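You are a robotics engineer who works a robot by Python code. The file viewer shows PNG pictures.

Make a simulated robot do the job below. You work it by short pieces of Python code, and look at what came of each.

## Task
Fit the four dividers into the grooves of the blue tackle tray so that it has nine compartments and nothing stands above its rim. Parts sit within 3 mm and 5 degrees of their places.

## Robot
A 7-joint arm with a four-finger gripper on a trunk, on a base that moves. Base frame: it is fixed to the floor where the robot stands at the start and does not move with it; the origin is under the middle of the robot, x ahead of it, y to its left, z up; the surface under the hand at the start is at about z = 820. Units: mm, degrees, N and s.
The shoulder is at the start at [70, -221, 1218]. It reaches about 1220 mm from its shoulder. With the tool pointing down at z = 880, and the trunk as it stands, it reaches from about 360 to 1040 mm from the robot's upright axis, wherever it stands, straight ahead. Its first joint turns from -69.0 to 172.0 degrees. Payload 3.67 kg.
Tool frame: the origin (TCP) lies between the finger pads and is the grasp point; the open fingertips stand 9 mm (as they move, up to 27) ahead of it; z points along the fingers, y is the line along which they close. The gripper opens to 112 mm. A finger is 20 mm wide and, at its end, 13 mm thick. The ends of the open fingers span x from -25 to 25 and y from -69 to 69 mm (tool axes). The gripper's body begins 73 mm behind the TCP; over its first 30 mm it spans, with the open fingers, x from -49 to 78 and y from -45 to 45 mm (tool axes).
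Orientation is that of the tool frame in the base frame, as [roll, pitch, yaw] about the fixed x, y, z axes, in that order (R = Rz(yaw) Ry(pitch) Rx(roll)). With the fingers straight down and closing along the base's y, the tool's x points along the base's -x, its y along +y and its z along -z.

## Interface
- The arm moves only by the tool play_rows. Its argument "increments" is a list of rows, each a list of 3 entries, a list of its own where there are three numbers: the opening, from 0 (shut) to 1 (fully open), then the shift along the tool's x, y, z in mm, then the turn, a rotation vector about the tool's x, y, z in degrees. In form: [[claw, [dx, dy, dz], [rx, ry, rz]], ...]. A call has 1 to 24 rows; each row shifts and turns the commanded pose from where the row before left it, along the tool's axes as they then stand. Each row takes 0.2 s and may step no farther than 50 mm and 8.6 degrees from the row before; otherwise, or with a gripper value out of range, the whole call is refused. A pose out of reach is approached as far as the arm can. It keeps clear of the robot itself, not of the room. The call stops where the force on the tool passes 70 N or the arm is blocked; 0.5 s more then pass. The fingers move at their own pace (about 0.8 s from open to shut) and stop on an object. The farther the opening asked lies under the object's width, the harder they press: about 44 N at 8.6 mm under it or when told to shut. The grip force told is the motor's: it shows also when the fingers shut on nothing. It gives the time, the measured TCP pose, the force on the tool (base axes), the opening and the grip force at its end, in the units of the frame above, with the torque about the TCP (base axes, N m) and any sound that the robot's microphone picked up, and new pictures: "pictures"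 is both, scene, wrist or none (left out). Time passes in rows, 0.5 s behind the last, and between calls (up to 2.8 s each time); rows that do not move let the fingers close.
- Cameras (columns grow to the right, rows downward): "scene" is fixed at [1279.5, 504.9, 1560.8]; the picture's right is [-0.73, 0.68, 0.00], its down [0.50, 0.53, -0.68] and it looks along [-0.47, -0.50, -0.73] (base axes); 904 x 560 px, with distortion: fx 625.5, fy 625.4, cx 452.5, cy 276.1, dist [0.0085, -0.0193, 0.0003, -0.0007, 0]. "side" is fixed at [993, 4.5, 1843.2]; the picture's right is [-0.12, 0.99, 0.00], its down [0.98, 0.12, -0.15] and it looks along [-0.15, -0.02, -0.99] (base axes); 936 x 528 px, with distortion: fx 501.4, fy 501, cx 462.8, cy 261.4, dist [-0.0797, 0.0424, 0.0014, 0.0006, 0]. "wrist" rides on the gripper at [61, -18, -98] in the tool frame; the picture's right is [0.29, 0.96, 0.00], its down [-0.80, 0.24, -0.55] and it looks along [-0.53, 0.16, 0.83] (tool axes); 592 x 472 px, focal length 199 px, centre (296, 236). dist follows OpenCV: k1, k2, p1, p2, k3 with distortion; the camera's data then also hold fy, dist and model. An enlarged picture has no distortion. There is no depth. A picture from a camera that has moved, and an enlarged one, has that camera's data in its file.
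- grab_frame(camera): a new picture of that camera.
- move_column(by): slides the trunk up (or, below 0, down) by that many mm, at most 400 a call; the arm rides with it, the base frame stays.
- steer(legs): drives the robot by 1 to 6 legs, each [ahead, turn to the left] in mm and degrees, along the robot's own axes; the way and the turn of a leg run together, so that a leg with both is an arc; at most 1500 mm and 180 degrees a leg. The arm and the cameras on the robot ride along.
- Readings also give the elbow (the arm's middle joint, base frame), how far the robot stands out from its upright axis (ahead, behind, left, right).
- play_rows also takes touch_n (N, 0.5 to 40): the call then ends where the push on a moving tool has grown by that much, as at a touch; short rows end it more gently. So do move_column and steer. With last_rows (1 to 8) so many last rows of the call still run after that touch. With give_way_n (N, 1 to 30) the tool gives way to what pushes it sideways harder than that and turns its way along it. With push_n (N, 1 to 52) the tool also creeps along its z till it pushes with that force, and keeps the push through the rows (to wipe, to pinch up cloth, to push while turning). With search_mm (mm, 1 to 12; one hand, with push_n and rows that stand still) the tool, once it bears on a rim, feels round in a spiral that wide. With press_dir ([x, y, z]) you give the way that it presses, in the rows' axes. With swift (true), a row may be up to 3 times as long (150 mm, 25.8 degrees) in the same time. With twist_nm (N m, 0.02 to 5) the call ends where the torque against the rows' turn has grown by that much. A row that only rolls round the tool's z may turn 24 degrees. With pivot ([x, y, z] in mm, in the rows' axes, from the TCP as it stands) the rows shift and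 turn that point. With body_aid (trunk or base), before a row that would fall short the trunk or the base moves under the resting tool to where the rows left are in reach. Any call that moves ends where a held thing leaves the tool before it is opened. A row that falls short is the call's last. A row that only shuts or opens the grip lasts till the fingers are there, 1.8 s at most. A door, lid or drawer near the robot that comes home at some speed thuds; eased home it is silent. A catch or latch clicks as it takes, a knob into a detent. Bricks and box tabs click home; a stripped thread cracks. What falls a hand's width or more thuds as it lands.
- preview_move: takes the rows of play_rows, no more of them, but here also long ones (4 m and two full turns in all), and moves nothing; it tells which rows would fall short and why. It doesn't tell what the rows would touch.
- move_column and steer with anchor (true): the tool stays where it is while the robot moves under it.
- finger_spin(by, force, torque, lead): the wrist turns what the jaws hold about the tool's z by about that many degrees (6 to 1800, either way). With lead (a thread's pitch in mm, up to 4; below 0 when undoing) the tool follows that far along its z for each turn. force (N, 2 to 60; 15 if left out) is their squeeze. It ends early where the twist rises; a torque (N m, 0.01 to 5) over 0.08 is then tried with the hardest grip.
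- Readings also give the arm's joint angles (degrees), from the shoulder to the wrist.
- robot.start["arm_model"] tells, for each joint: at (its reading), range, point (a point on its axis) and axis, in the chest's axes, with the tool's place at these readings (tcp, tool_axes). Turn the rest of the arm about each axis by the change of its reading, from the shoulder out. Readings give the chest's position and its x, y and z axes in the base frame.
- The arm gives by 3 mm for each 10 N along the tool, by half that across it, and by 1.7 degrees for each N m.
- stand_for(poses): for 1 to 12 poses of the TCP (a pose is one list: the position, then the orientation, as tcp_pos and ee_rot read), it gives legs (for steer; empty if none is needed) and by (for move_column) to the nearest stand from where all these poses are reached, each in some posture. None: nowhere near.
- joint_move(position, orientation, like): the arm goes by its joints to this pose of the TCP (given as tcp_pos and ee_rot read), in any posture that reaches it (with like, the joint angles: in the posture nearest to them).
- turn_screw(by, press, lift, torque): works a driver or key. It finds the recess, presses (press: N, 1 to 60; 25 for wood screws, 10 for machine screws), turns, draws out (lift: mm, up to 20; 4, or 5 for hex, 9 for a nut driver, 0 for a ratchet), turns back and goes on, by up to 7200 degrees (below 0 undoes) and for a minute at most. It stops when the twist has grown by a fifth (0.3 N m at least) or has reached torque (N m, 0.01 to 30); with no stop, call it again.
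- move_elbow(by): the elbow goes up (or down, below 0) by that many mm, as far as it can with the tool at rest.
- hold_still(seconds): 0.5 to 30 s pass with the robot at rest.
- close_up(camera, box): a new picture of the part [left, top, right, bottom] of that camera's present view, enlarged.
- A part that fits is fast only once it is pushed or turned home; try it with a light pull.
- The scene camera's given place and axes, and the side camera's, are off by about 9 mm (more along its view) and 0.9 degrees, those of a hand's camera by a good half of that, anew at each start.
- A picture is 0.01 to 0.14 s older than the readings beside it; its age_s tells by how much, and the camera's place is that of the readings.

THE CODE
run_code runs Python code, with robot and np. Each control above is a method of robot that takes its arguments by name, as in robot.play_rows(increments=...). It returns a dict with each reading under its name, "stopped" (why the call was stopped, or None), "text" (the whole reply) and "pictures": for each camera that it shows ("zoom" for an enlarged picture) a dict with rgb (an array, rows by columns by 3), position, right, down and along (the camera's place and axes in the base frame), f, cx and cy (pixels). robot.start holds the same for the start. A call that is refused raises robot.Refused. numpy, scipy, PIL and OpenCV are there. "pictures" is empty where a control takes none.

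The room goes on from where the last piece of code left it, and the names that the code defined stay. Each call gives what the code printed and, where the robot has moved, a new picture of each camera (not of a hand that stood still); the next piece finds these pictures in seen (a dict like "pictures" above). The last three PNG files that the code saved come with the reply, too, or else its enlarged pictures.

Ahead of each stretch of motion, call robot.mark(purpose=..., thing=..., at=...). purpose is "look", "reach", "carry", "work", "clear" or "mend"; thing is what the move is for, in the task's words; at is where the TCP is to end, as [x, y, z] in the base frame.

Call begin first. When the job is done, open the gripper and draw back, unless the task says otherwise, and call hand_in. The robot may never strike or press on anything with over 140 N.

Request:
begin()

```text
The code runs in /workdir/runs/start0.
time: 0.0
tcp_pos: [689.7, -249.8, 1072.7]
ee_rot: [179.9, -0.1, -180.0]
ft_force: [-0.3, -0.4, 0.3]
ft_torque: [0.03, 0.0, 0.0]
opening: 111.8
finger_force: 0.0
joint angles: [141.3, 35.7, 28.5, 111.4, 123.8, 57.3, -137.0]
elbow: [366.3, -508.7, 1535.2]
trunk travel left (down, up): [-666.0, 174.0]
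robot x, y, heading: [-0.8, 0.3, -0.0]
stands out: [758.0, 280.0, 300.0, 608.0]
chest position: [0.4, -0.5, 1217.7]
chest axes: [[1.0, 0.0, -0.0002], [0.0, 1.0, 0.0005], [0.0002, -0.0005, 1.0]]
at 0 s; pictures: scene, wrist, side
```

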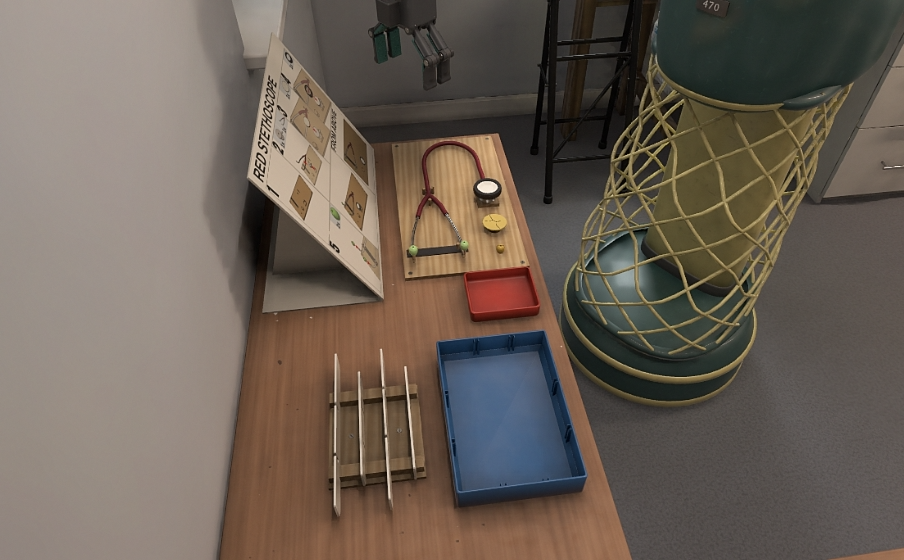

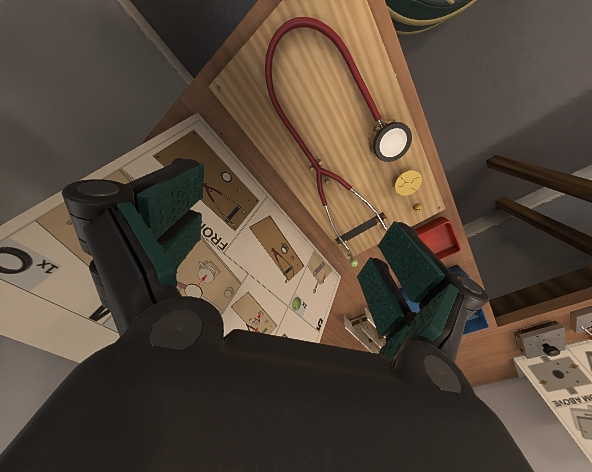

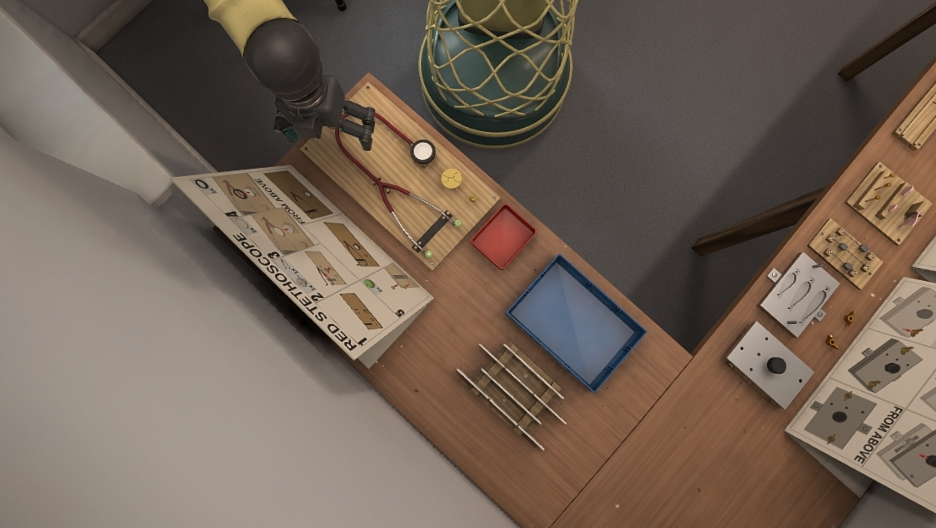

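```python
from PIL import Image
def sv(p,n): Image.fromarray(np.asarray(p['rgb']).astype(np.uint8)).save(n)
print(robot.start.keys())
print(robot.start['arm_model'])
z1=robot.close_up(camera='scene',box=[300,335,460,525])['pictures']['zoom']
z2=robot.close_up(camera='scene',box=[420,320,600,520])['pictures']['zoom']
z3=robot.close_up(camera='side',box=[440,325,590,465])['pictures']['zoom']
for z in (z1,z2,z3): print({k:(v if k!='rgb' else v.shape) for k,v in z.items()})
sv(z1,'a.png');sv(z2,'b.png');sv(z3,'c.png')
```

```text
dict_keys(['stopped', 'text', 'time', 'tcp_pos', 'ee_rot', 'ft_force', 'ft_torque', 'opening', 'finger_force', 'joint angles', 'elbow', 'trunk travel left (down, up)', 'robot x, y, heading', 'stands out', 'chest position', 'chest axes', 'pictures', 'arm_model'])
{'at': [141.26, 35.72, 28.53, 111.39, 123.84, 57.28, -136.99], 'range': [[-66.0, 170.0], [-23.0, 147.0], [-147.0, 147.0], [2.0, 144.0], [-164.0, 164.0], [-115.0, 115.0], [-172.0, 172.0]], 'point': [[69.8, -135.6, 0.2], [69.8, -220.9, 0.2], [149.0, -312.0, 99.0], [365.3, -510.2, 317.5], [488.6, -436.8, 251.7], [689.5, -249.5, 75.3], [689.5, -249.5, 20.3]], 'axis': [[0.0, -1.0, 0.0005], [0.7801, -0.0003, -0.6256], [0.5079, -0.5835, 0.6336], [-0.0518, 0.7136, 0.6987], [0.6154, 0.5738, -0.5404], [-0.6821, 0.7313, -0.0004], [0.0003, -0.0002, -1.0]], 'slides': [False, False, False, False, False, False, False], 'tcp': [689.6, -249.5, -146.2], 'tool_axes': [[-1.0, 0.0, -0.0003], [0.0, 1.0, -0.0002], [0.0003, -0.0002, -1.0]]}
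{'position': array([1279.5,  504.9, 1560.8]), 'right': array([-0.729 ,  0.6846,  0.    ]), 'down': array([ 0.4998,  0.5322, -0.6834]), 'along': array([-0.4678, -0.4982, -0.73  ]), 'f': 1859.4, 'cx': 667.1, 'cy': -175.1, 'age_s': 0.06, 'rgb': (564, 904, 3)}
{'position': array([1279.5,  504.9, 1560.8]), 'right': array([-0.729 ,  0.6846,  0.    ]), 'down': array([ 0.4998,  0.5322, -0.6834]), 'along': array([-0.4678, -0.4982, -0.73  ]), 'f': 1766.4, 'cx': 289.6, 'cy': -124.0, 'age_s': 0.06, 'rgb': (564, 904, 3)}
{'position': array([ 993. ,    4.5, 1843.2]), 'right': array([-0.1193,  0.9929,  0.    ]), 'down': array([ 0.9813,  0.1179, -0.1521]), 'along': array([-0.151 , -0.0181, -0.9884]), 'f': 1843.6, 'cx': 273.0, 'cy': -234.4, 'age_s': 0.041, 'rgb': (526, 936, 3)}
at 0 s; pictures: a.png, b.png, c.png
```

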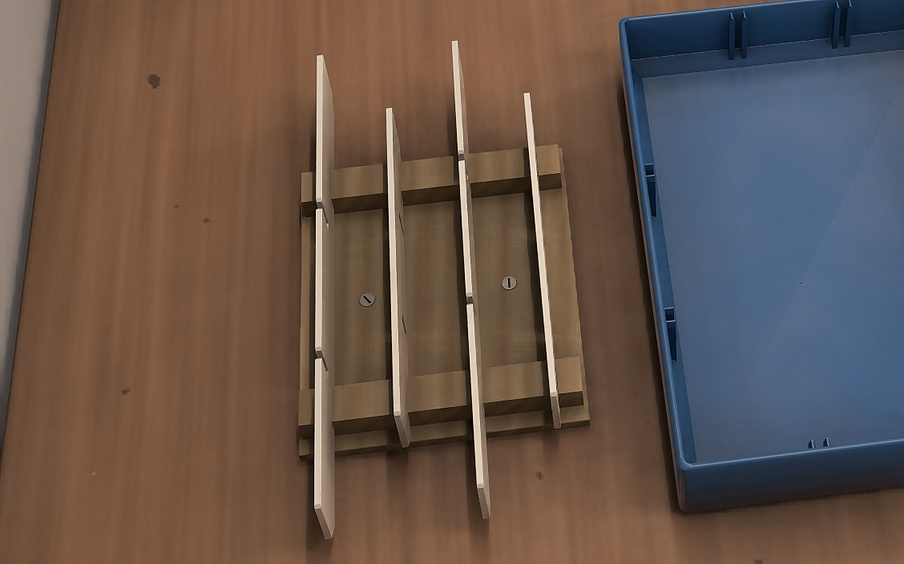

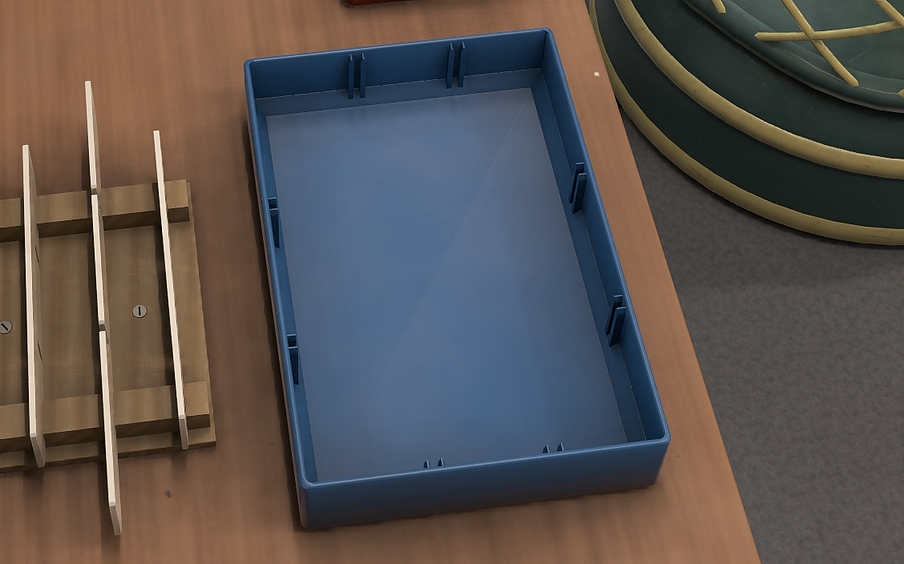

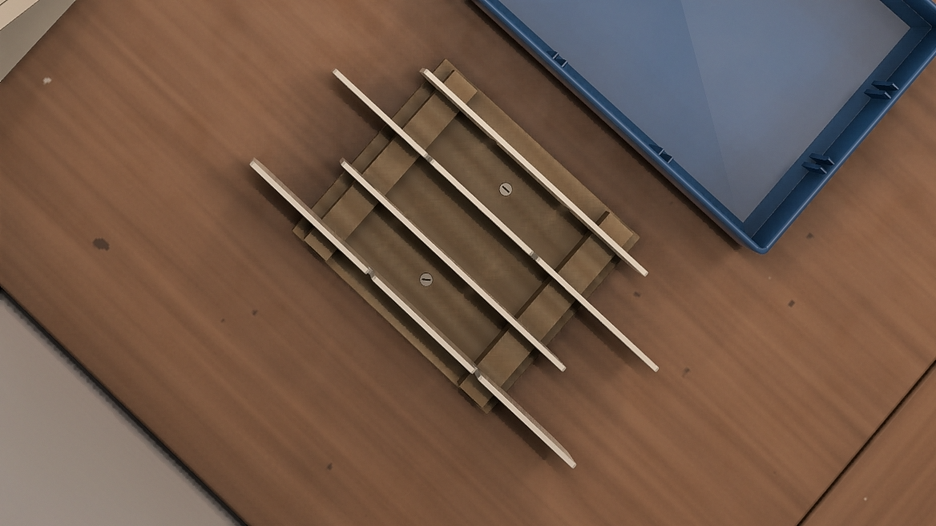

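```python
Z={}
def cu(name,cam,box):
    z=robot.close_up(camera=cam,box=box)['pictures']['zoom']; Z[name]=z; sv(z,name+'.png'); print(name,z['f'],z['cx'],z['cy'],z['rgb'].shape); return z
Z['sc_rack']=z1;Z['sc_tray']=z2;Z['si_rack']=z3
cu('si_tray','side',[490,245,660,400]);
cu('si_t1','side',[495,250,651,338]);
cu('si_t2','side',[505,310,661,398]);
```

```text
si_tray 1674.9 88.1 55.7 (526, 936, 3)
si_t1 2960.3 -189.1 68.3 (526, 936, 3)
si_t2 2929.4 -243.5 -284.3 (526, 936, 3)
at 0 s; pictures: si_tray.png, si_t1.png, si_t2.png
```

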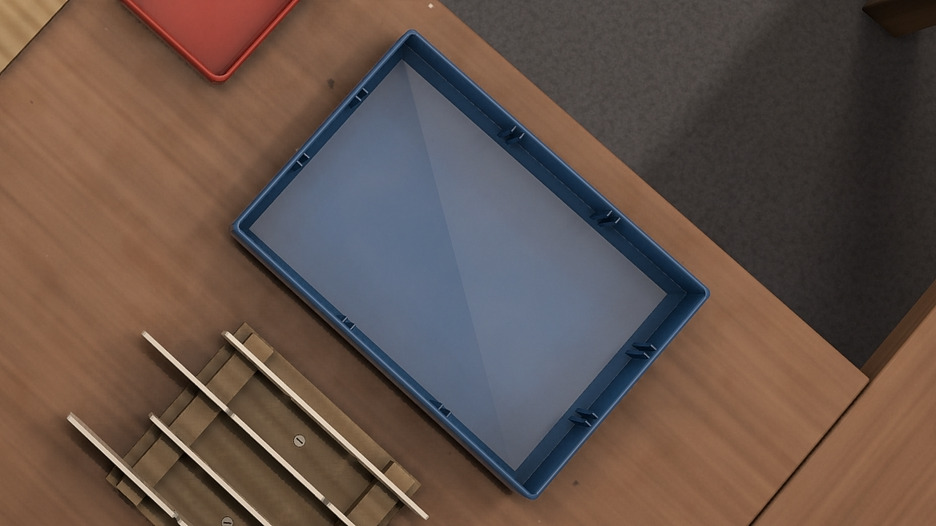

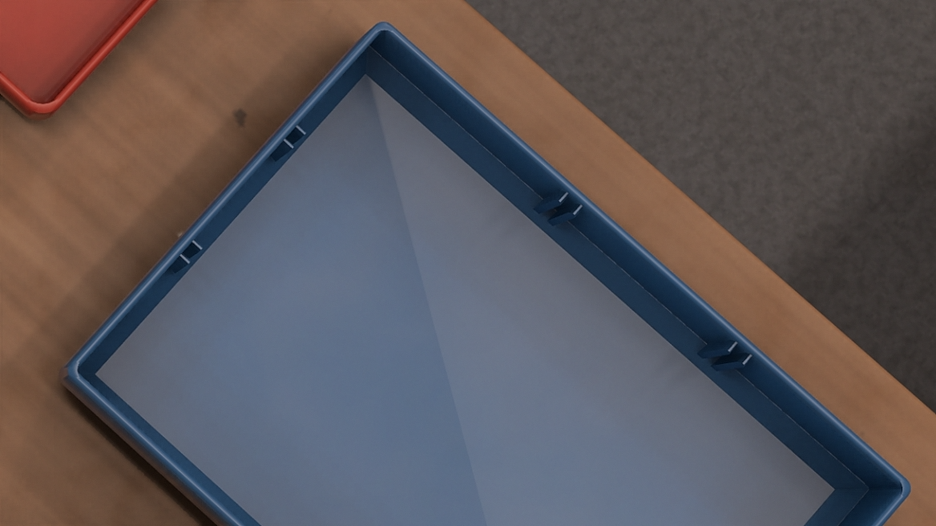

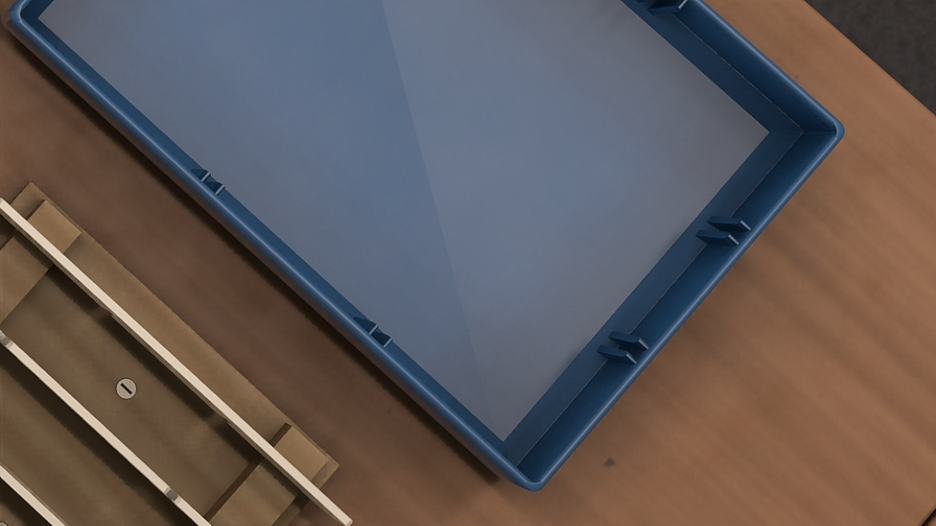

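```python
np.set_printoptions(precision=2,suppress=True,linewidth=150)
def ray(z,u,v):
    d=np.array(z['along'])+np.array(z['right'])*(u-z['cx'])/z['f']+np.array(z['down'])*(v-z['cy'])/z['f']
    return np.array(z['position'],float),d/np.linalg.norm(d)
def tri(*obs):
    A=np.zeros((3,3));b=np.zeros(3);R=[]
    for z,u,v in obs:
        o,d=ray(z,u,v);P=np.eye(3)-np.outer(d,d);A+=P;b+=P@o;R.append((o,P))
    x=np.linalg.solve(A,b)
    return x,[P@(x-o) for o,P in R]
def onz(z,u,v,h):
    o,d=ray(z,u,v);return o+d*(h-o[2])/d[2]
def proj(z,p):
    q=np.array(p,float)-z['position'];w=q@z['along']
    return np.stack([z['cx']+z['f']*(q@z['right'])/w,z['cy']+z['f']*(q@z['down'])/w],-1)
pairs={'tFL':(('sc_tray',247,62),('si_tray',235,229)),'tFR':(('sc_tray',550,30),('si_tray',412,32)),
'tNR':(('sc_tray',668,441),('si_tray',708,293)),'tNL':(('sc_tray',304,486),('si_tray',533,497)),
'L1f':(('sc_rack',319.5,56),('si_rack',252,163)),'L1n':(('sc_rack',317.5,507),('si_rack',574,465)),
'S1f':(('sc_rack',389,109),('si_rack',343,163)),'S1n':(('sc_rack',397,414),('si_rack',564,369)),
'L2f':(('sc_rack',455,41),('si_rack',334,71)),'L2n':(('sc_rack',481,487),('si_rack',657,369)),
'S2f':(('sc_rack',527,94),('si_rack',425,71)),'S2n':(('sc_rack',553,396),('si_rack',646,274)),
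'scr1':(('sc_rack',367,300),('si_rack',426,280)),'scr2':(('sc_rack',509,283.5),('si_rack',505.5,189)),
'spot':(('sc_rack',154,80),('si_rack',101,244))}
P0={}
for k,(a,b) in pairs.items():
    x,r=tri((Z[a[0]],a[1],a[2]),(Z[b[0]],b[1],b[2]));P0[k]=x;print(k,x,r[0])
for a,b in [('tFL','tFR'),('tFR','tNR'),('tNR','tNL'),('tFL','tNL'),('L1f','L1n'),('L2f','L2n'),('S1f','S1n'),('S2f','S2n')]:
    d=P0[b]-P0[a];print(a,b,np.linalg.norm(d).round(1),np.degrees(np.arctan2(d[1],d[0])).round(2),(P0[a]+P0[b])/2)
```

```text
tFL [927.7   89.27 839.75] [ 5.37 -3.59 -0.61]
tFR [798.27 182.5  840.08] [ 3.35 -2.61 -1.1 ]
tNR [934.98 367.04 849.99] [ 2.78 -2.18 -0.94]
tNL [1062.09  274.8   849.33] [ 4.25 -2.78 -0.44]
L1f [1047.21    4.38  838.42] [ 6.65 -3.81  0.42]
L1n [1178.57  187.42  848.03] [ 6.28 -3.48  0.59]
S1f [1041.73   52.43  839.86] [ 6.28 -3.71  0.18]
S1n [1132.07  177.92  847.43] [ 6.05 -3.5   0.28]
L2f [994.38  42.26 838.74] [ 6.16 -3.78 -0.08]
L2n [1126.52  225.58  848.84] [ 5.66 -3.39  0.05]
S2f [989.12  90.48 840.1 ] [ 5.59 -3.53 -0.28]
S2n [1080.13  215.82  847.43] [ 5.16 -3.21 -0.19]
scr1 [1100.13  106.1   805.17] [ 6.52 -3.76  0.36]
scr2 [1047.58  144.06  805.33] [ 5.59 -3.45 -0.13]
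spot [1102.31  -73.18  792.17] [ 7.91 -4.17  1.21]
tFL tFR 159.5 144.24 [862.98 135.88 839.92]
tFR tNR 229.9 53.47 [866.62 274.77 845.04]
tNR tNL 157.1 -35.97 [998.53 320.92 849.66]
tFL tNL 229.3 54.08 [994.9  182.03 844.54]
L1f L1n 225.5 54.33 [1112.89   95.9   843.22]
L2f L2n 226.2 54.22 [1060.45  133.92  843.79]
S1f S1n 154.8 54.25 [1086.9   115.17  843.65]
S2f S2n 155.1 54.02 [1034.62  153.15  843.77]
at 0 s; pictures: none, as the robot has not moved
```

```python
cu('sc_grip0','scene',[335,0,485,94]);
cu('si_grip0','side',[250,75,406,163]);
w=robot.grab_frame(camera='wrist');print(w['text']);Z['w0']=w['pictures']['wrist']
print({k:v for k,v in Z['w0'].items() if k!='rgb'})
cu('w0_a','wrist',[40,100,500,400]);
print({k:v for k,v in robot.start['pictures']['side'].items() if k!='rgb'})
```

```text
sc_grip0 3754.3 706.3 1656.6 (564, 904, 3)
si_grip0 2856.4 1251.6 1089.7 (526, 936, 3)
taken
{'position': array([ 630.8, -268.6, 1169. ]), 'right': array([-0.29,  0.96,  0.  ]), 'down': array([0.8 , 0.24, 0.56]), 'along': array([ 0.53,  0.16, -0.83]), 'f': 199.4, 'cx': 296.0, 'cy': 236.0, 'age_s': 0.017}
w0_a 256.7 329.5 218.0 (472, 592, 3)
{'position': array([ 993. ,    4.5, 1843.2]), 'right': array([-0.12,  0.99,  0.  ]), 'down': array([ 0.98,  0.12, -0.15]), 'along': array([-0.15, -0.02, -0.99]), 'f': 501.4, 'cx': 462.8, 'cy': 261.4, 'fy': 501.0, 'dist': array([-0.08,  0.04,  0.  ,  0.  ,  0.  ]), 'model': 'radial', 'age_s': 0.041}
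at 0 s; pictures: sc_grip0.png, si_grip0.png, w0_a.png
```

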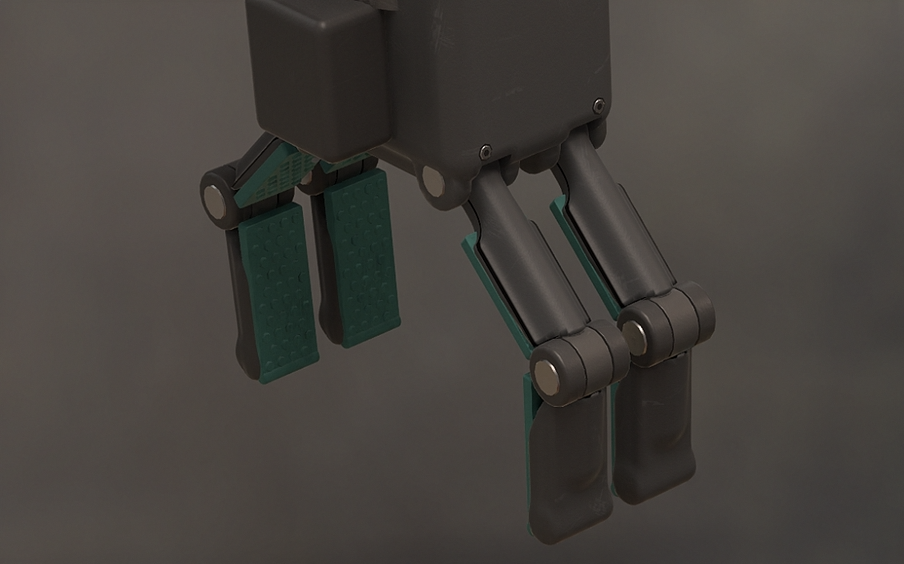

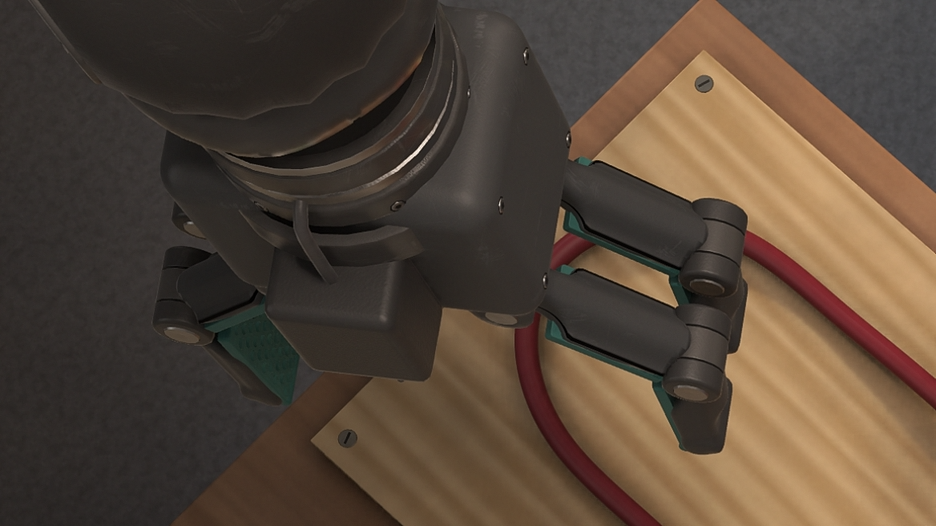

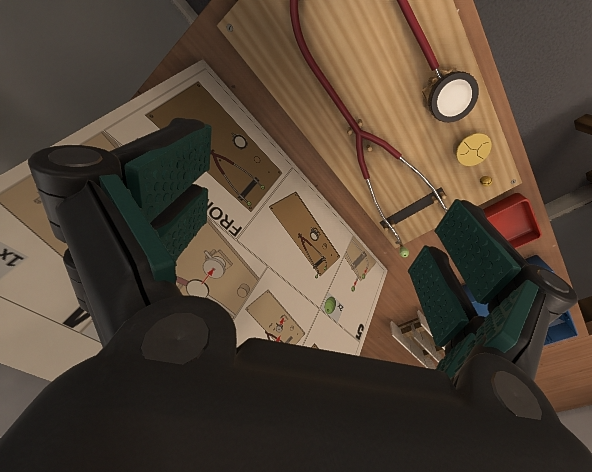

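```python
import cv2, time
from scipy.spatial.transform import Rotation as Rot
from scipy.optimize import least_squares
from scipy import ndimage as ndi
SZ={'scene':(904,560),'side':(936,528),'wrist':(592,472)}
F6={'scene':3750.,'side':3000.,'wrist':1200.}
def mosaic(name,cam,box,zoom=6):
    W,H=SZ[cam];w,h=W/zoom,H/zoom
    l,t,r,b=box
    nx=max(1,int(np.ceil((r-l-w)/(w*0.9)))+1);ny=max(1,int(np.ceil((b-t-h)/(h*0.88)))+1)
    xs=np.linspace(l,r-w,nx) if nx>1 else [(l+r-w)/2];ys=np.linspace(t,b-h,ny) if ny>1 else [(t+b-h)/2]
    T=[]
    for y in ys:
        for x in xs:
            x=min(max(x,0),W-w);y=min(max(y,0),H-h)
            T.append(robot.close_up(camera=cam,box=[int(round(x)),int(round(y)),int(round(x+w)),int(round(y+h))])['pictures']['zoom'])
    f=F6[cam]*zoom/6
    x0=min(-z['cx']/z['f'] for z in T);x1=max((z['rgb'].shape[1]-z['cx'])/z['f'] for z in T)
    y0=min(-z['cy']/z['f'] for z in T);y1=max((z['rgb'].shape[0]-z['cy'])/z['f'] for z in T)
    cx=-round(x0*f);cy=-round(y0*f);Wm=int((x1-x0)*f);Hm=int((y1-y0)*f)
    acc=np.zeros((Hm,Wm,3),np.float32);ws=np.zeros((Hm,Wm),np.float32)
    for z in T:
        s=f/z['f'];M=np.array([[s,0,cx-s*z['cx']+0.5*s-0.5],[0,s,cy-s*z['cy']+0.5*s-0.5]])
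        hh,ww=z['rgb'].shape[:2]
        wt=np.minimum.outer(np.minimum(np.arange(hh),np.arange(hh)[::-1]),np.minimum(np.arange(ww),np.arange(ww)[::-1])).astype(np.float32)
        wt=np.clip(wt-3,0,30)
        a=cv2.warpAffine(z['rgb'].astype(np.float32),M,(Wm,Hm),flags=cv2.INTER_CUBIC);k=cv2.warpAffine(wt,M,(Wm,Hm))
        acc+=a*k[...,None];ws+=k
    z=dict(T[0]);z.update(rgb=np.clip(acc/np.maximum(ws,1e-6)[...,None],0,255).astype(np.uint8),f=f,cx=cx,cy=cy,cam=cam)
    Z[name]=z;return z
t=time.time()
a=mosaic('SC0','scene',[230,120,640,560]);print(time.time()-t,a['rgb'].shape)
b=mosaic('SI0','side',[280,60,720,528]);print(time.time()-t,b['rgb'].shape)
c=mosaic('W0','wrist',[50,0,520,400]);print(time.time()-t,c['rgb'].shape)
def show(name,fn,mx=1400,box=None,gamma=1.0):
    im=Z[name]['rgb'] if isinstance(name,str) else name
    if box is not None: im=im[max(0,box[1]):box[3],max(0,box[0]):box[2]]
    s=mx/max(im.shape[:2]);im=cv2.resize(im,None,fx=s,fy=s,interpolation=cv2.INTER_AREA if s<1 else cv2.INTER_CUBIC)
    if gamma!=1: im=(255*(im/255.)**gamma).astype(np.uint8)
    Image.fromarray(im).save(fn);print(fn,'scale',s)
show('SC0','a.png');show('SI0','b.png');show('W0','c.png')
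```

```text
21.93724250793457 (2644, 2455, 3)
50.74799299240112 (2885, 2738, 3)
73.96650290489197 (2406, 2828, 3)
a.png scale 0.529500756429652
b.png scale 0.4852686308492201
c.png scale 0.49504950495049505
at 0 s; pictures: a.png, b.png, c.png
```

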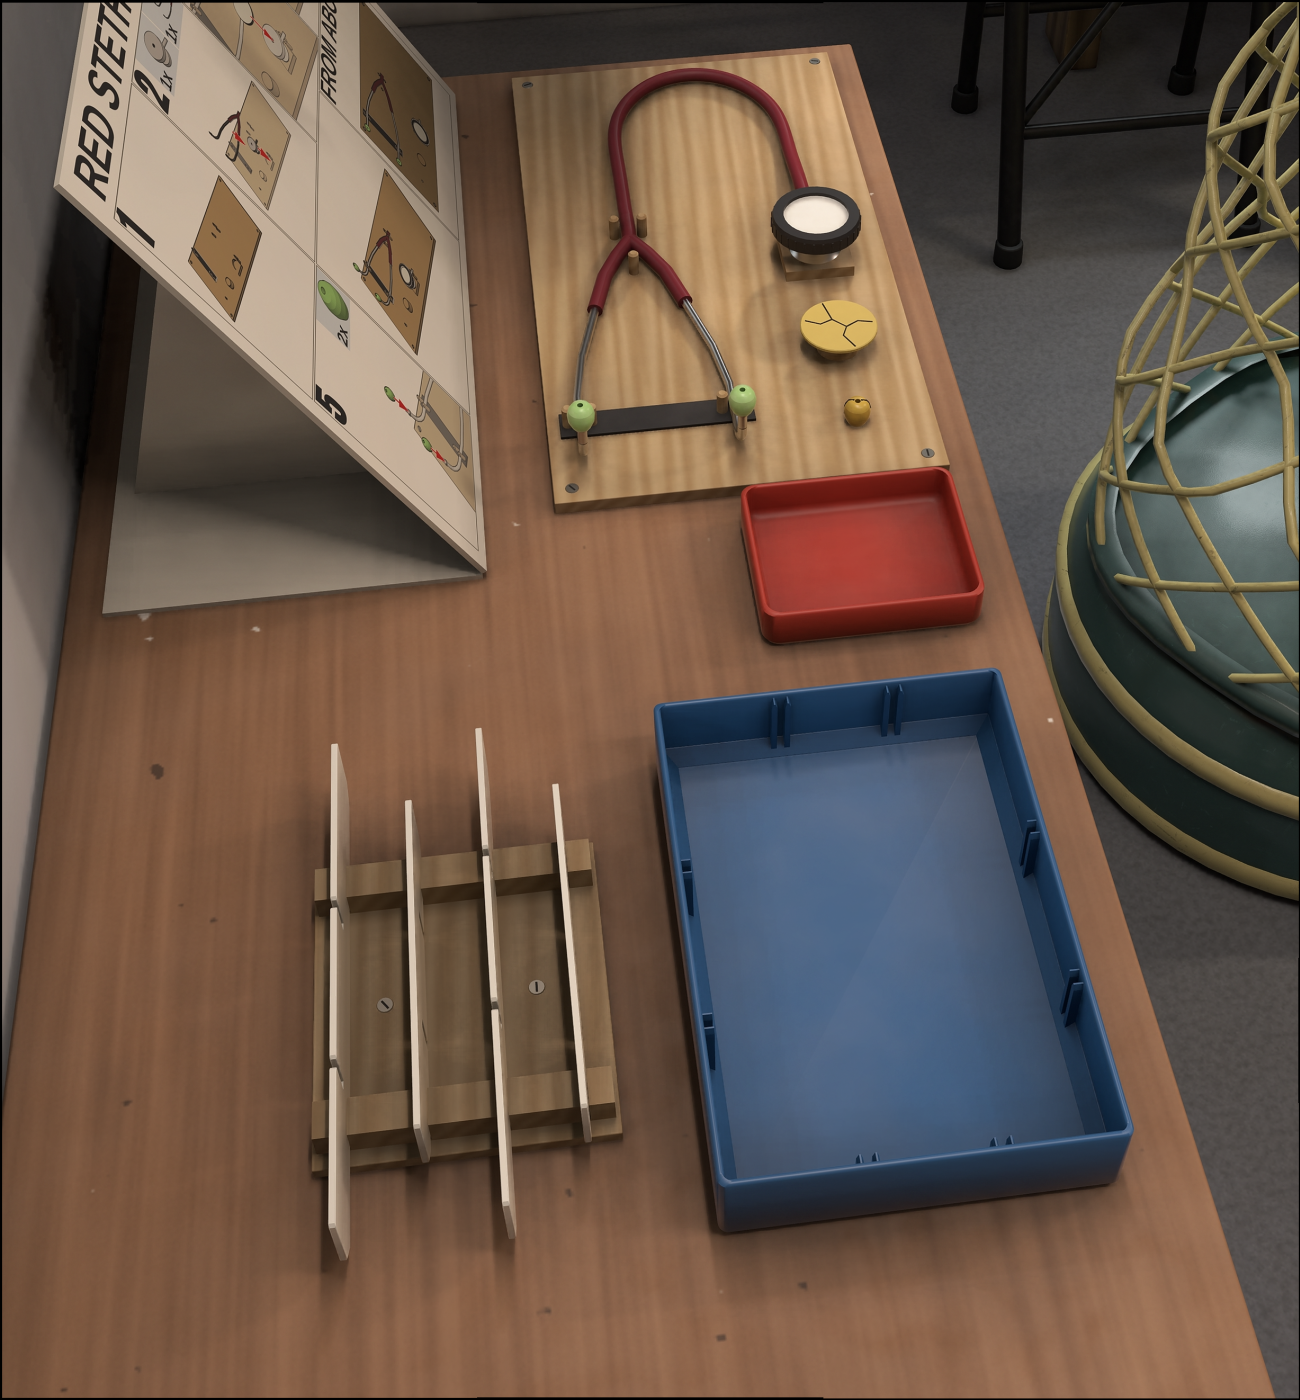

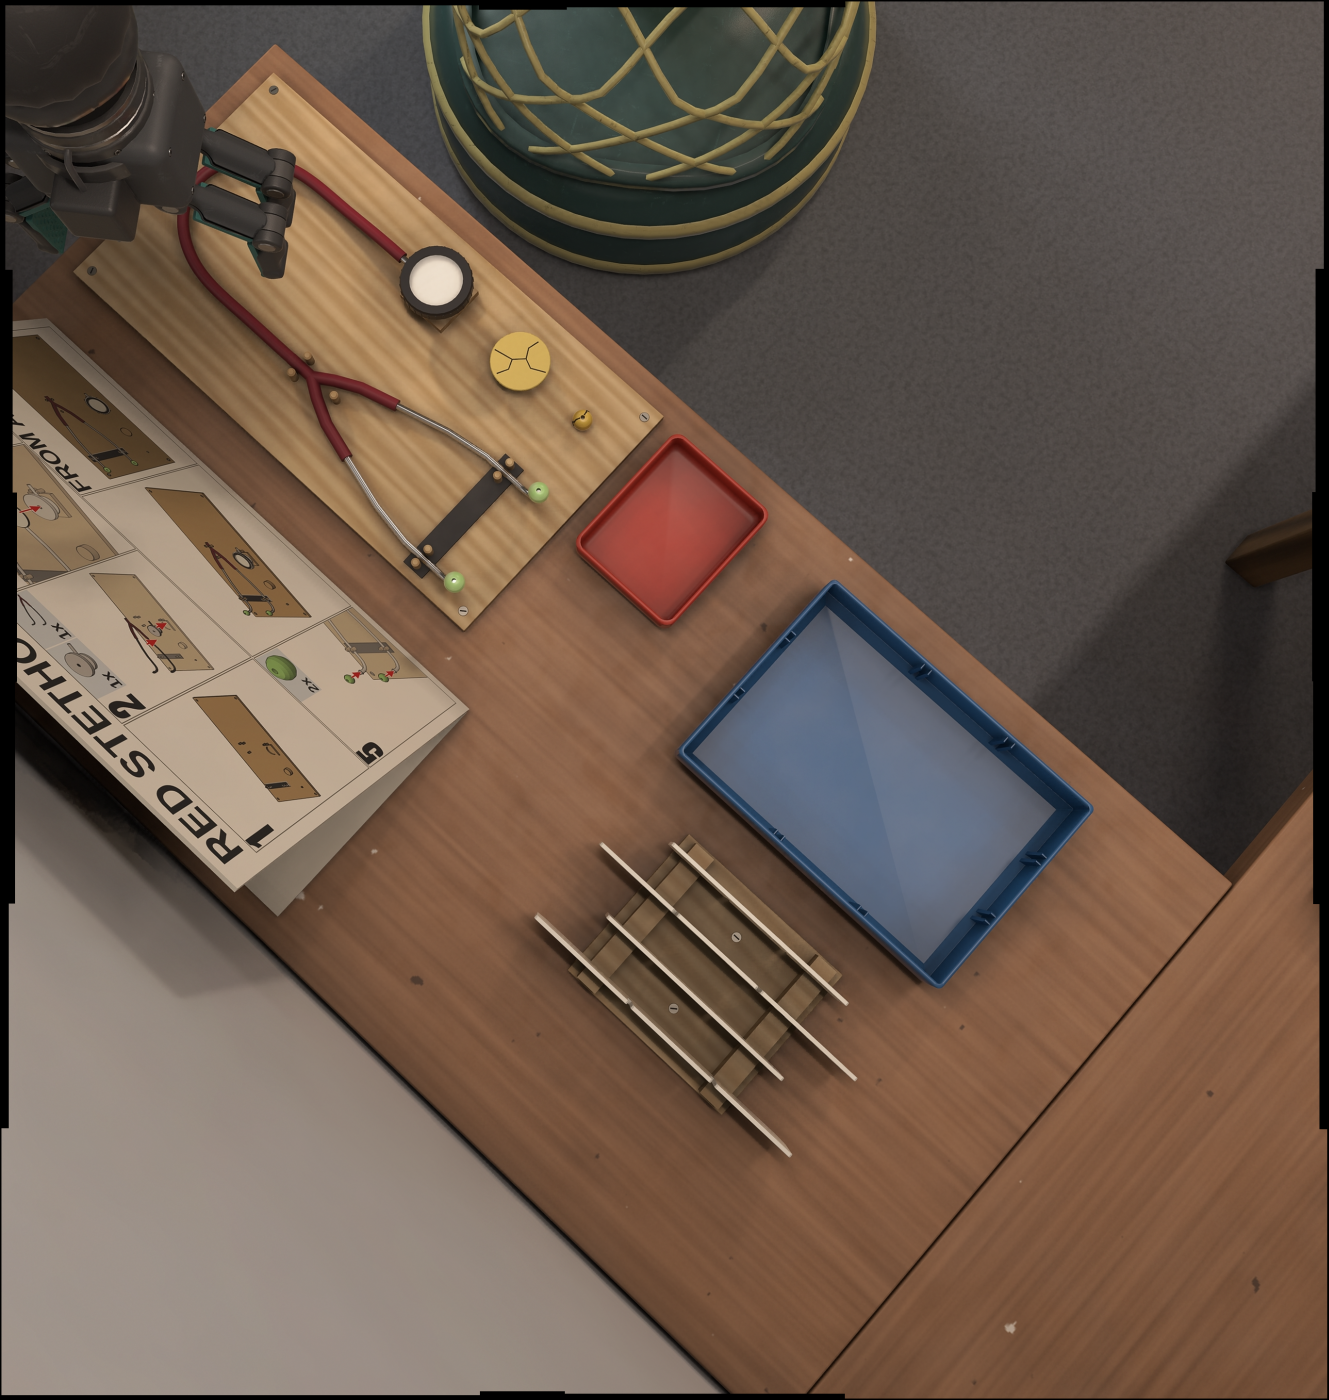

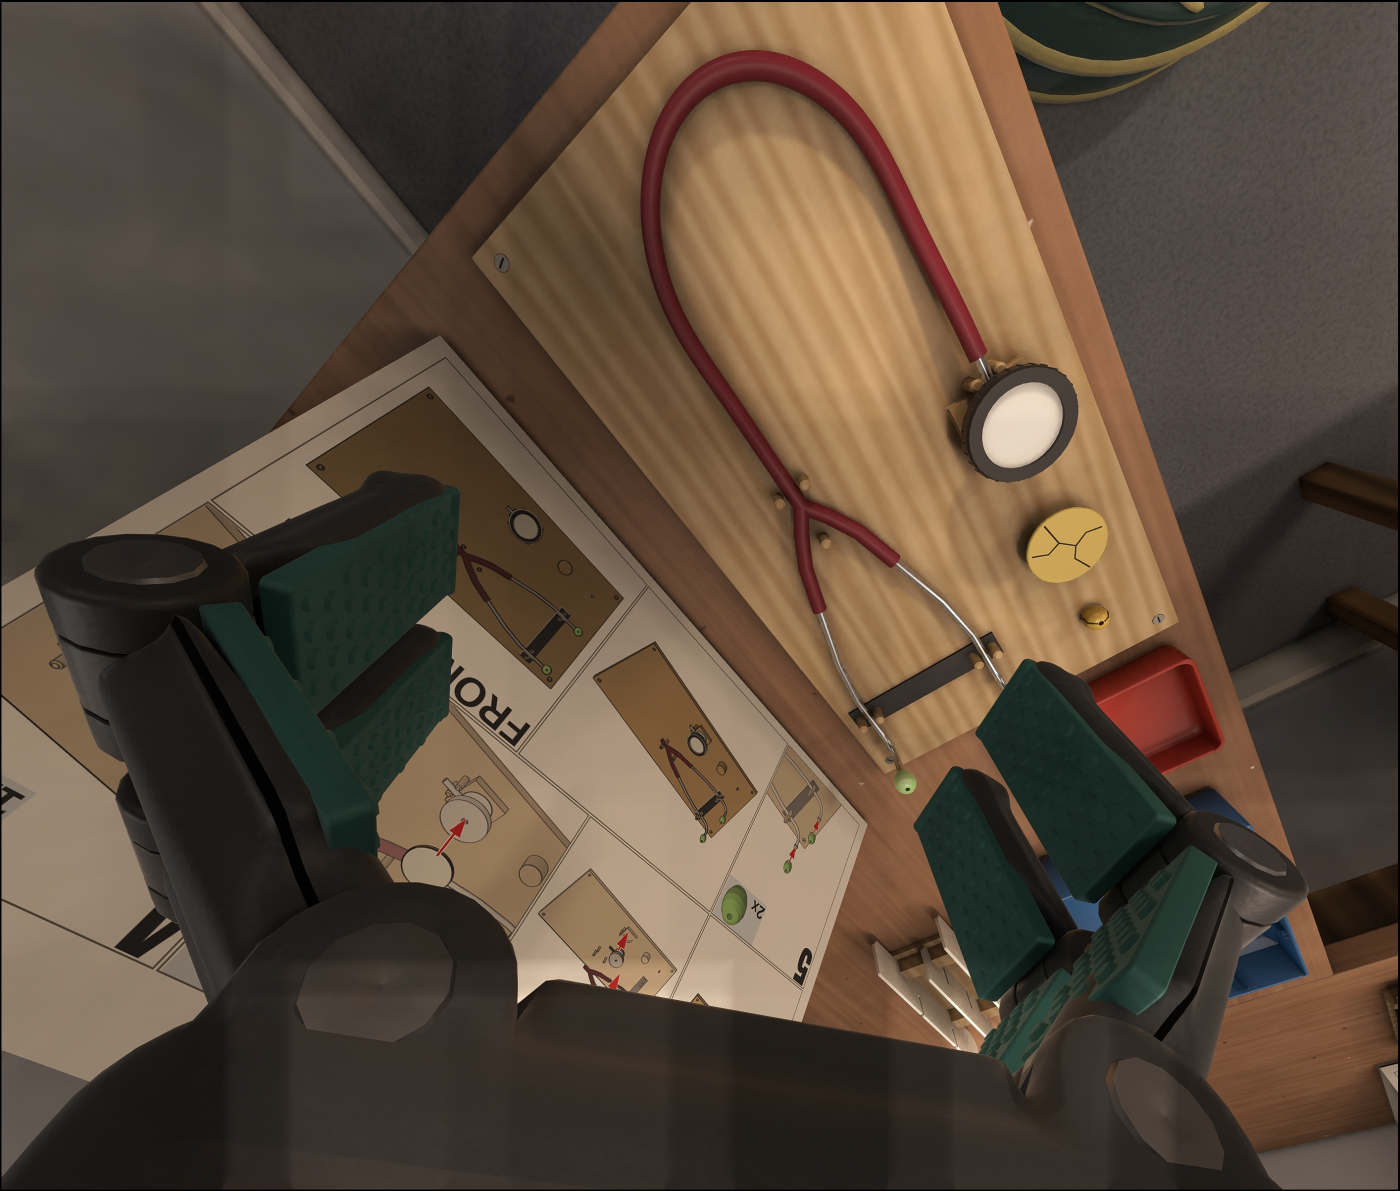

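```python
OBS={}  # (img,pt)->(u,v)
def add(img,s,d):
    for k,(u,v) in d.items(): OBS[(img,k)]=np.array([(u+.5)/s-.5,(v+.5)/s-.5])
def blob(img,k,r=14):
    u,v=OBS[(img,k)];im=Z[img]['rgb']
    for it in range(3):
        ui,vi=int(round(u)),int(round(v));c=im[vi-r:vi+r+1,ui-r:ui+r+1].astype(float)
        c=ndi.gaussian_filter(c,(0.8,0.8,0))
        bg=np.median(np.concatenate([c[0],c[-1],c[:,0],c[:,-1]]),0)
        d=np.linalg.norm(c-bg,axis=2)
        if k.startswith('scr') or k.startswith('bs'):
            sat=(c.max(2)-c.min(2))/c.max(2);sb=(bg.max()-bg.min())/bg.max();m=sat<(sb+np.percentile(sat,4))/2
            m=ndi.binary_fill_holes(ndi.binary_closing(m,iterations=3))
        else: m=d>0.5*d[r-5:r+6,r-5:r+6].max()
        lab,n=ndi.label(m)
        cs=ndi.center_of_mass(m,lab,range(1,n+1));j=np.argmin([np.hypot(a-r,b-r) for a,b in cs])
        v,u=cs[j][0]+vi-r,cs[j][1]+ui-r
    OBS[(img,k)]=np.array([u,v])
def montage(keys,fn,r=20,s=4,cols=8,gamma=0.8):
    T=[]
    for img,k in keys:
        u,v=OBS[(img,k)];n=(2*r+1)*s
        M=np.array([[s,0,n/2-.5-s*u],[0,s,n/2-.5-s*v]])
        c=cv2.warpAffine(Z[img]['rgb'],M,(n,n),flags=cv2.INTER_CUBIC);c=np.ascontiguousarray((255*(c/255.)**gamma).astype(np.uint8))
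        m=n//2
        for a,b in [((m-14,m),(m-4,m)),((m+4,m),(m+14,m)),((m,m-14),(m,m-4)),((m,m+4),(m,m+14))]: cv2.line(c,a,b,(0,255,0),1)
        cv2.putText(c,img+' '+k,(2,12),0,0.42,(255,255,0),1);c[0]=0;c[:,0]=0;T.append(c)
    while len(T)%cols:T.append(np.zeros_like(T[0]))
    Image.fromarray(np.vstack([np.hstack(T[i:i+cols]) for i in range(0,len(T),cols)])).save(fn)
add('SC0',0.5295007564,dict(bs1=(527,85),bs2=(814,61),bs3=(927,453),bs4=(572,488),scr1=(385,1004),scr2=(536,987),
 t1=(157,771),t2=(256,629),t3=(149,638),t4=(516,524),t5=(1050,720),t6=(213,920),t7=(126,1102),t8=(569,1192),t9=(802,1285),t10=(721,1337),t11=(546,1310),t12=(465,136),t13=(137,1368),t14=(181,905),
 e1=(580,405),e2=(742,390),y1=(832,319),y2=(846,326)))
add('SI0',0.4852686308,dict(bs1=(91,271),bs2=(273,90),bs3=(644,416),bs4=(463,610),scr1=(673,1008),scr2=(736,937),
 t1=(417,980),t2=(374,851),t3=(320,907),t4=(448,658),t5=(850,559),t6=(538,1034),t7=(597,1156),t8=(879,1080),t9=(976,974),t10=(962,1027),t12=(91,351),t13=(731,1258),t14=(513,1041),
 e1=(454,580),e2=(538,490),y1=(512,359),y2=(526,358.5)))
add('W0',0.4950495,dict(bs1=(501,263),bs3=(1159,619),t5=(1252,767),t12=(510,399),t4=(862,784),e1=(907,788),y1=(1059,543),y2=(1076,545)))
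for (i,k) in list(OBS):
    if k[0]=='t': blob(i,k,22 if k=='t1' else 14)
    elif k[:2] in('bs','sc'): blob(i,k,26)
    elif k[0]=='e': blob(i,k,8)
montage(list(OBS),'a.png')
```

```text
at 0 s; pictures: a.png
```

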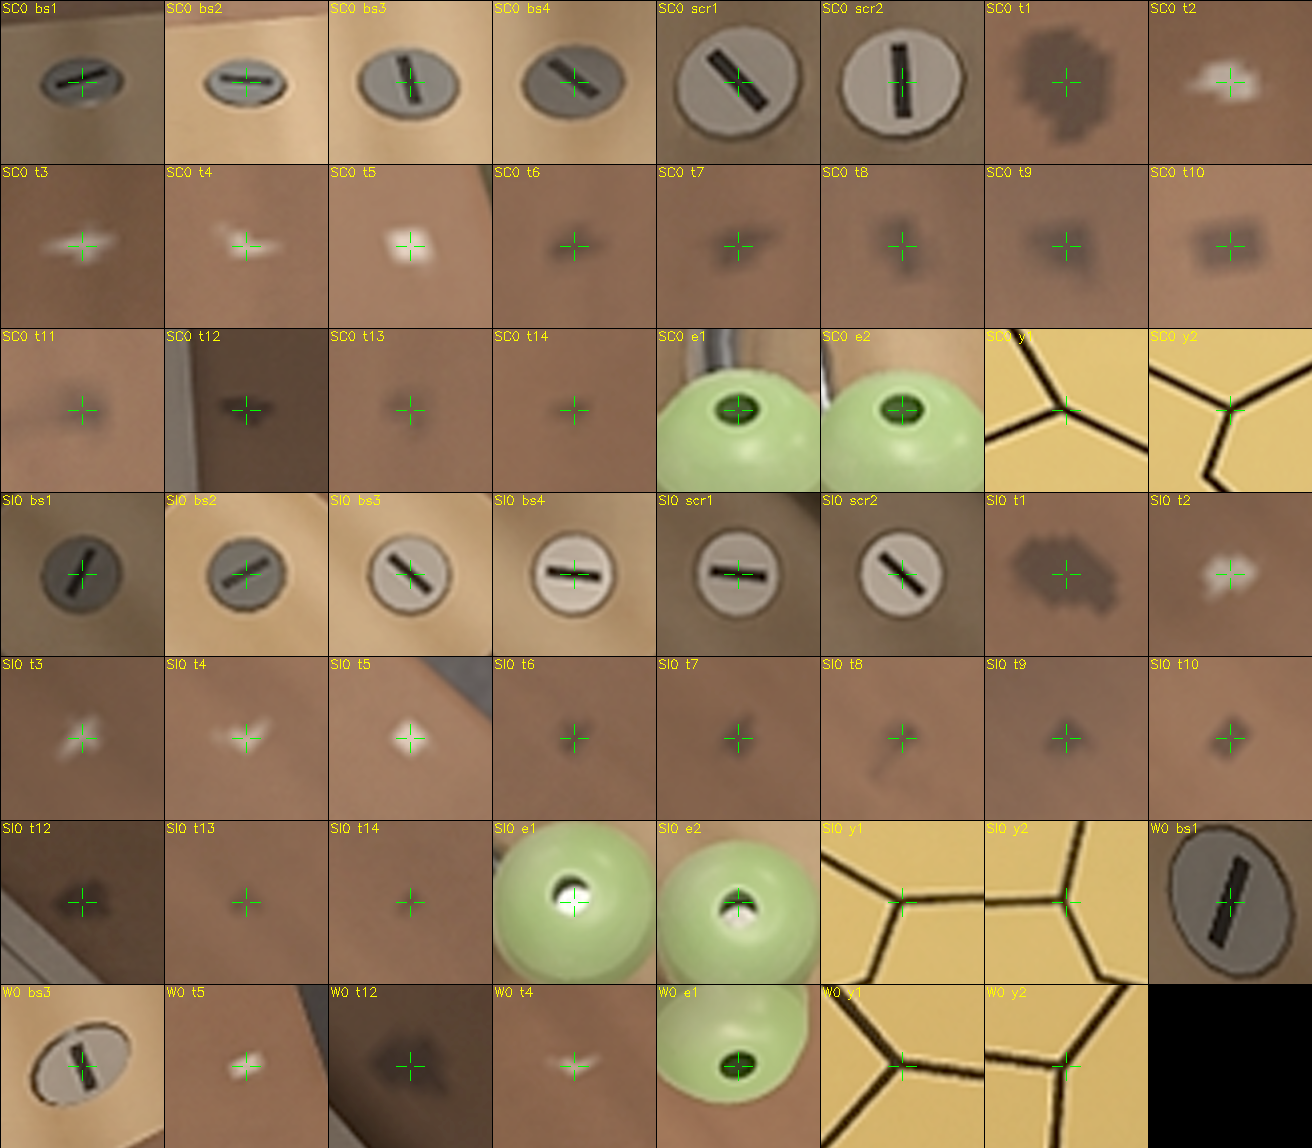

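```python
def nudge(img,k,du,dv,s=4): OBS[(img,k)]=OBS[(img,k)]+np.array([du,dv])/s
nudge('SI0','e1',-3,-6);nudge('SI0','e2',0,7);nudge('W0','y1',-4,-1);nudge('SC0','y1',-2,-1);nudge('W0','y2',-3,0);nudge('SI0','y2',-2,0)
Z['sc_grip0']['cam']='scene';Z['si_grip0']['cam']='side'
# gripper points: name g<type>_<sx><sy>
add('sc_grip0',1,{'gk_--':(215,202),'gk_-+':(546,378),'gb_-+':(432,181),'gs_-+':(486,152),'gs_++':(599,106),'gi_++':(634,339),
 'go_--':(264,382),'gn_--':(319,360),'gn_+-':(347,347),'go_+-':(400,325)})
add('si_grip0',1,{'gk_--':(179,335),'gk_-+':(692,393),'gb_-+':(501,318),'gs_-+':(546,281),'gs_++':(568,139),'gi_++':(708,286)})
add('W0',0.4950495,{'gk_+-':(143,562),'gk_++':(1253,850),'gb_+-':(378,972),'gb_++':(1163,1112),
 'go_+-':(459,489),'gn_+-':(456,589),'gn_--':(452,635),'go_--':(449,711),'go_++':(1025,660),'gn_++':(977,733),'gn_-+':(952,768),'go_-+':(915,826)})
montage([k for k in OBS if k[1][0]=='g' and k[1][1] in 'son'],'a.png',r=24,s=4,cols=6,gamma=0.6)
montage([k for k in OBS if k[1][0]=='g' and k[1][1] in 'kbi' and k[0]!='W0'],'b.png',r=30,s=4,cols=4,gamma=0.6)
montage([k for k in OBS if k[1][0]=='g' and k[1][1] in 'kbi' and k[0]=='W0'],'c.png',r=180,s=1,cols=4,gamma=0.5)
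```

```text
at 0 s; pictures: a.png, b.png, c.png
```

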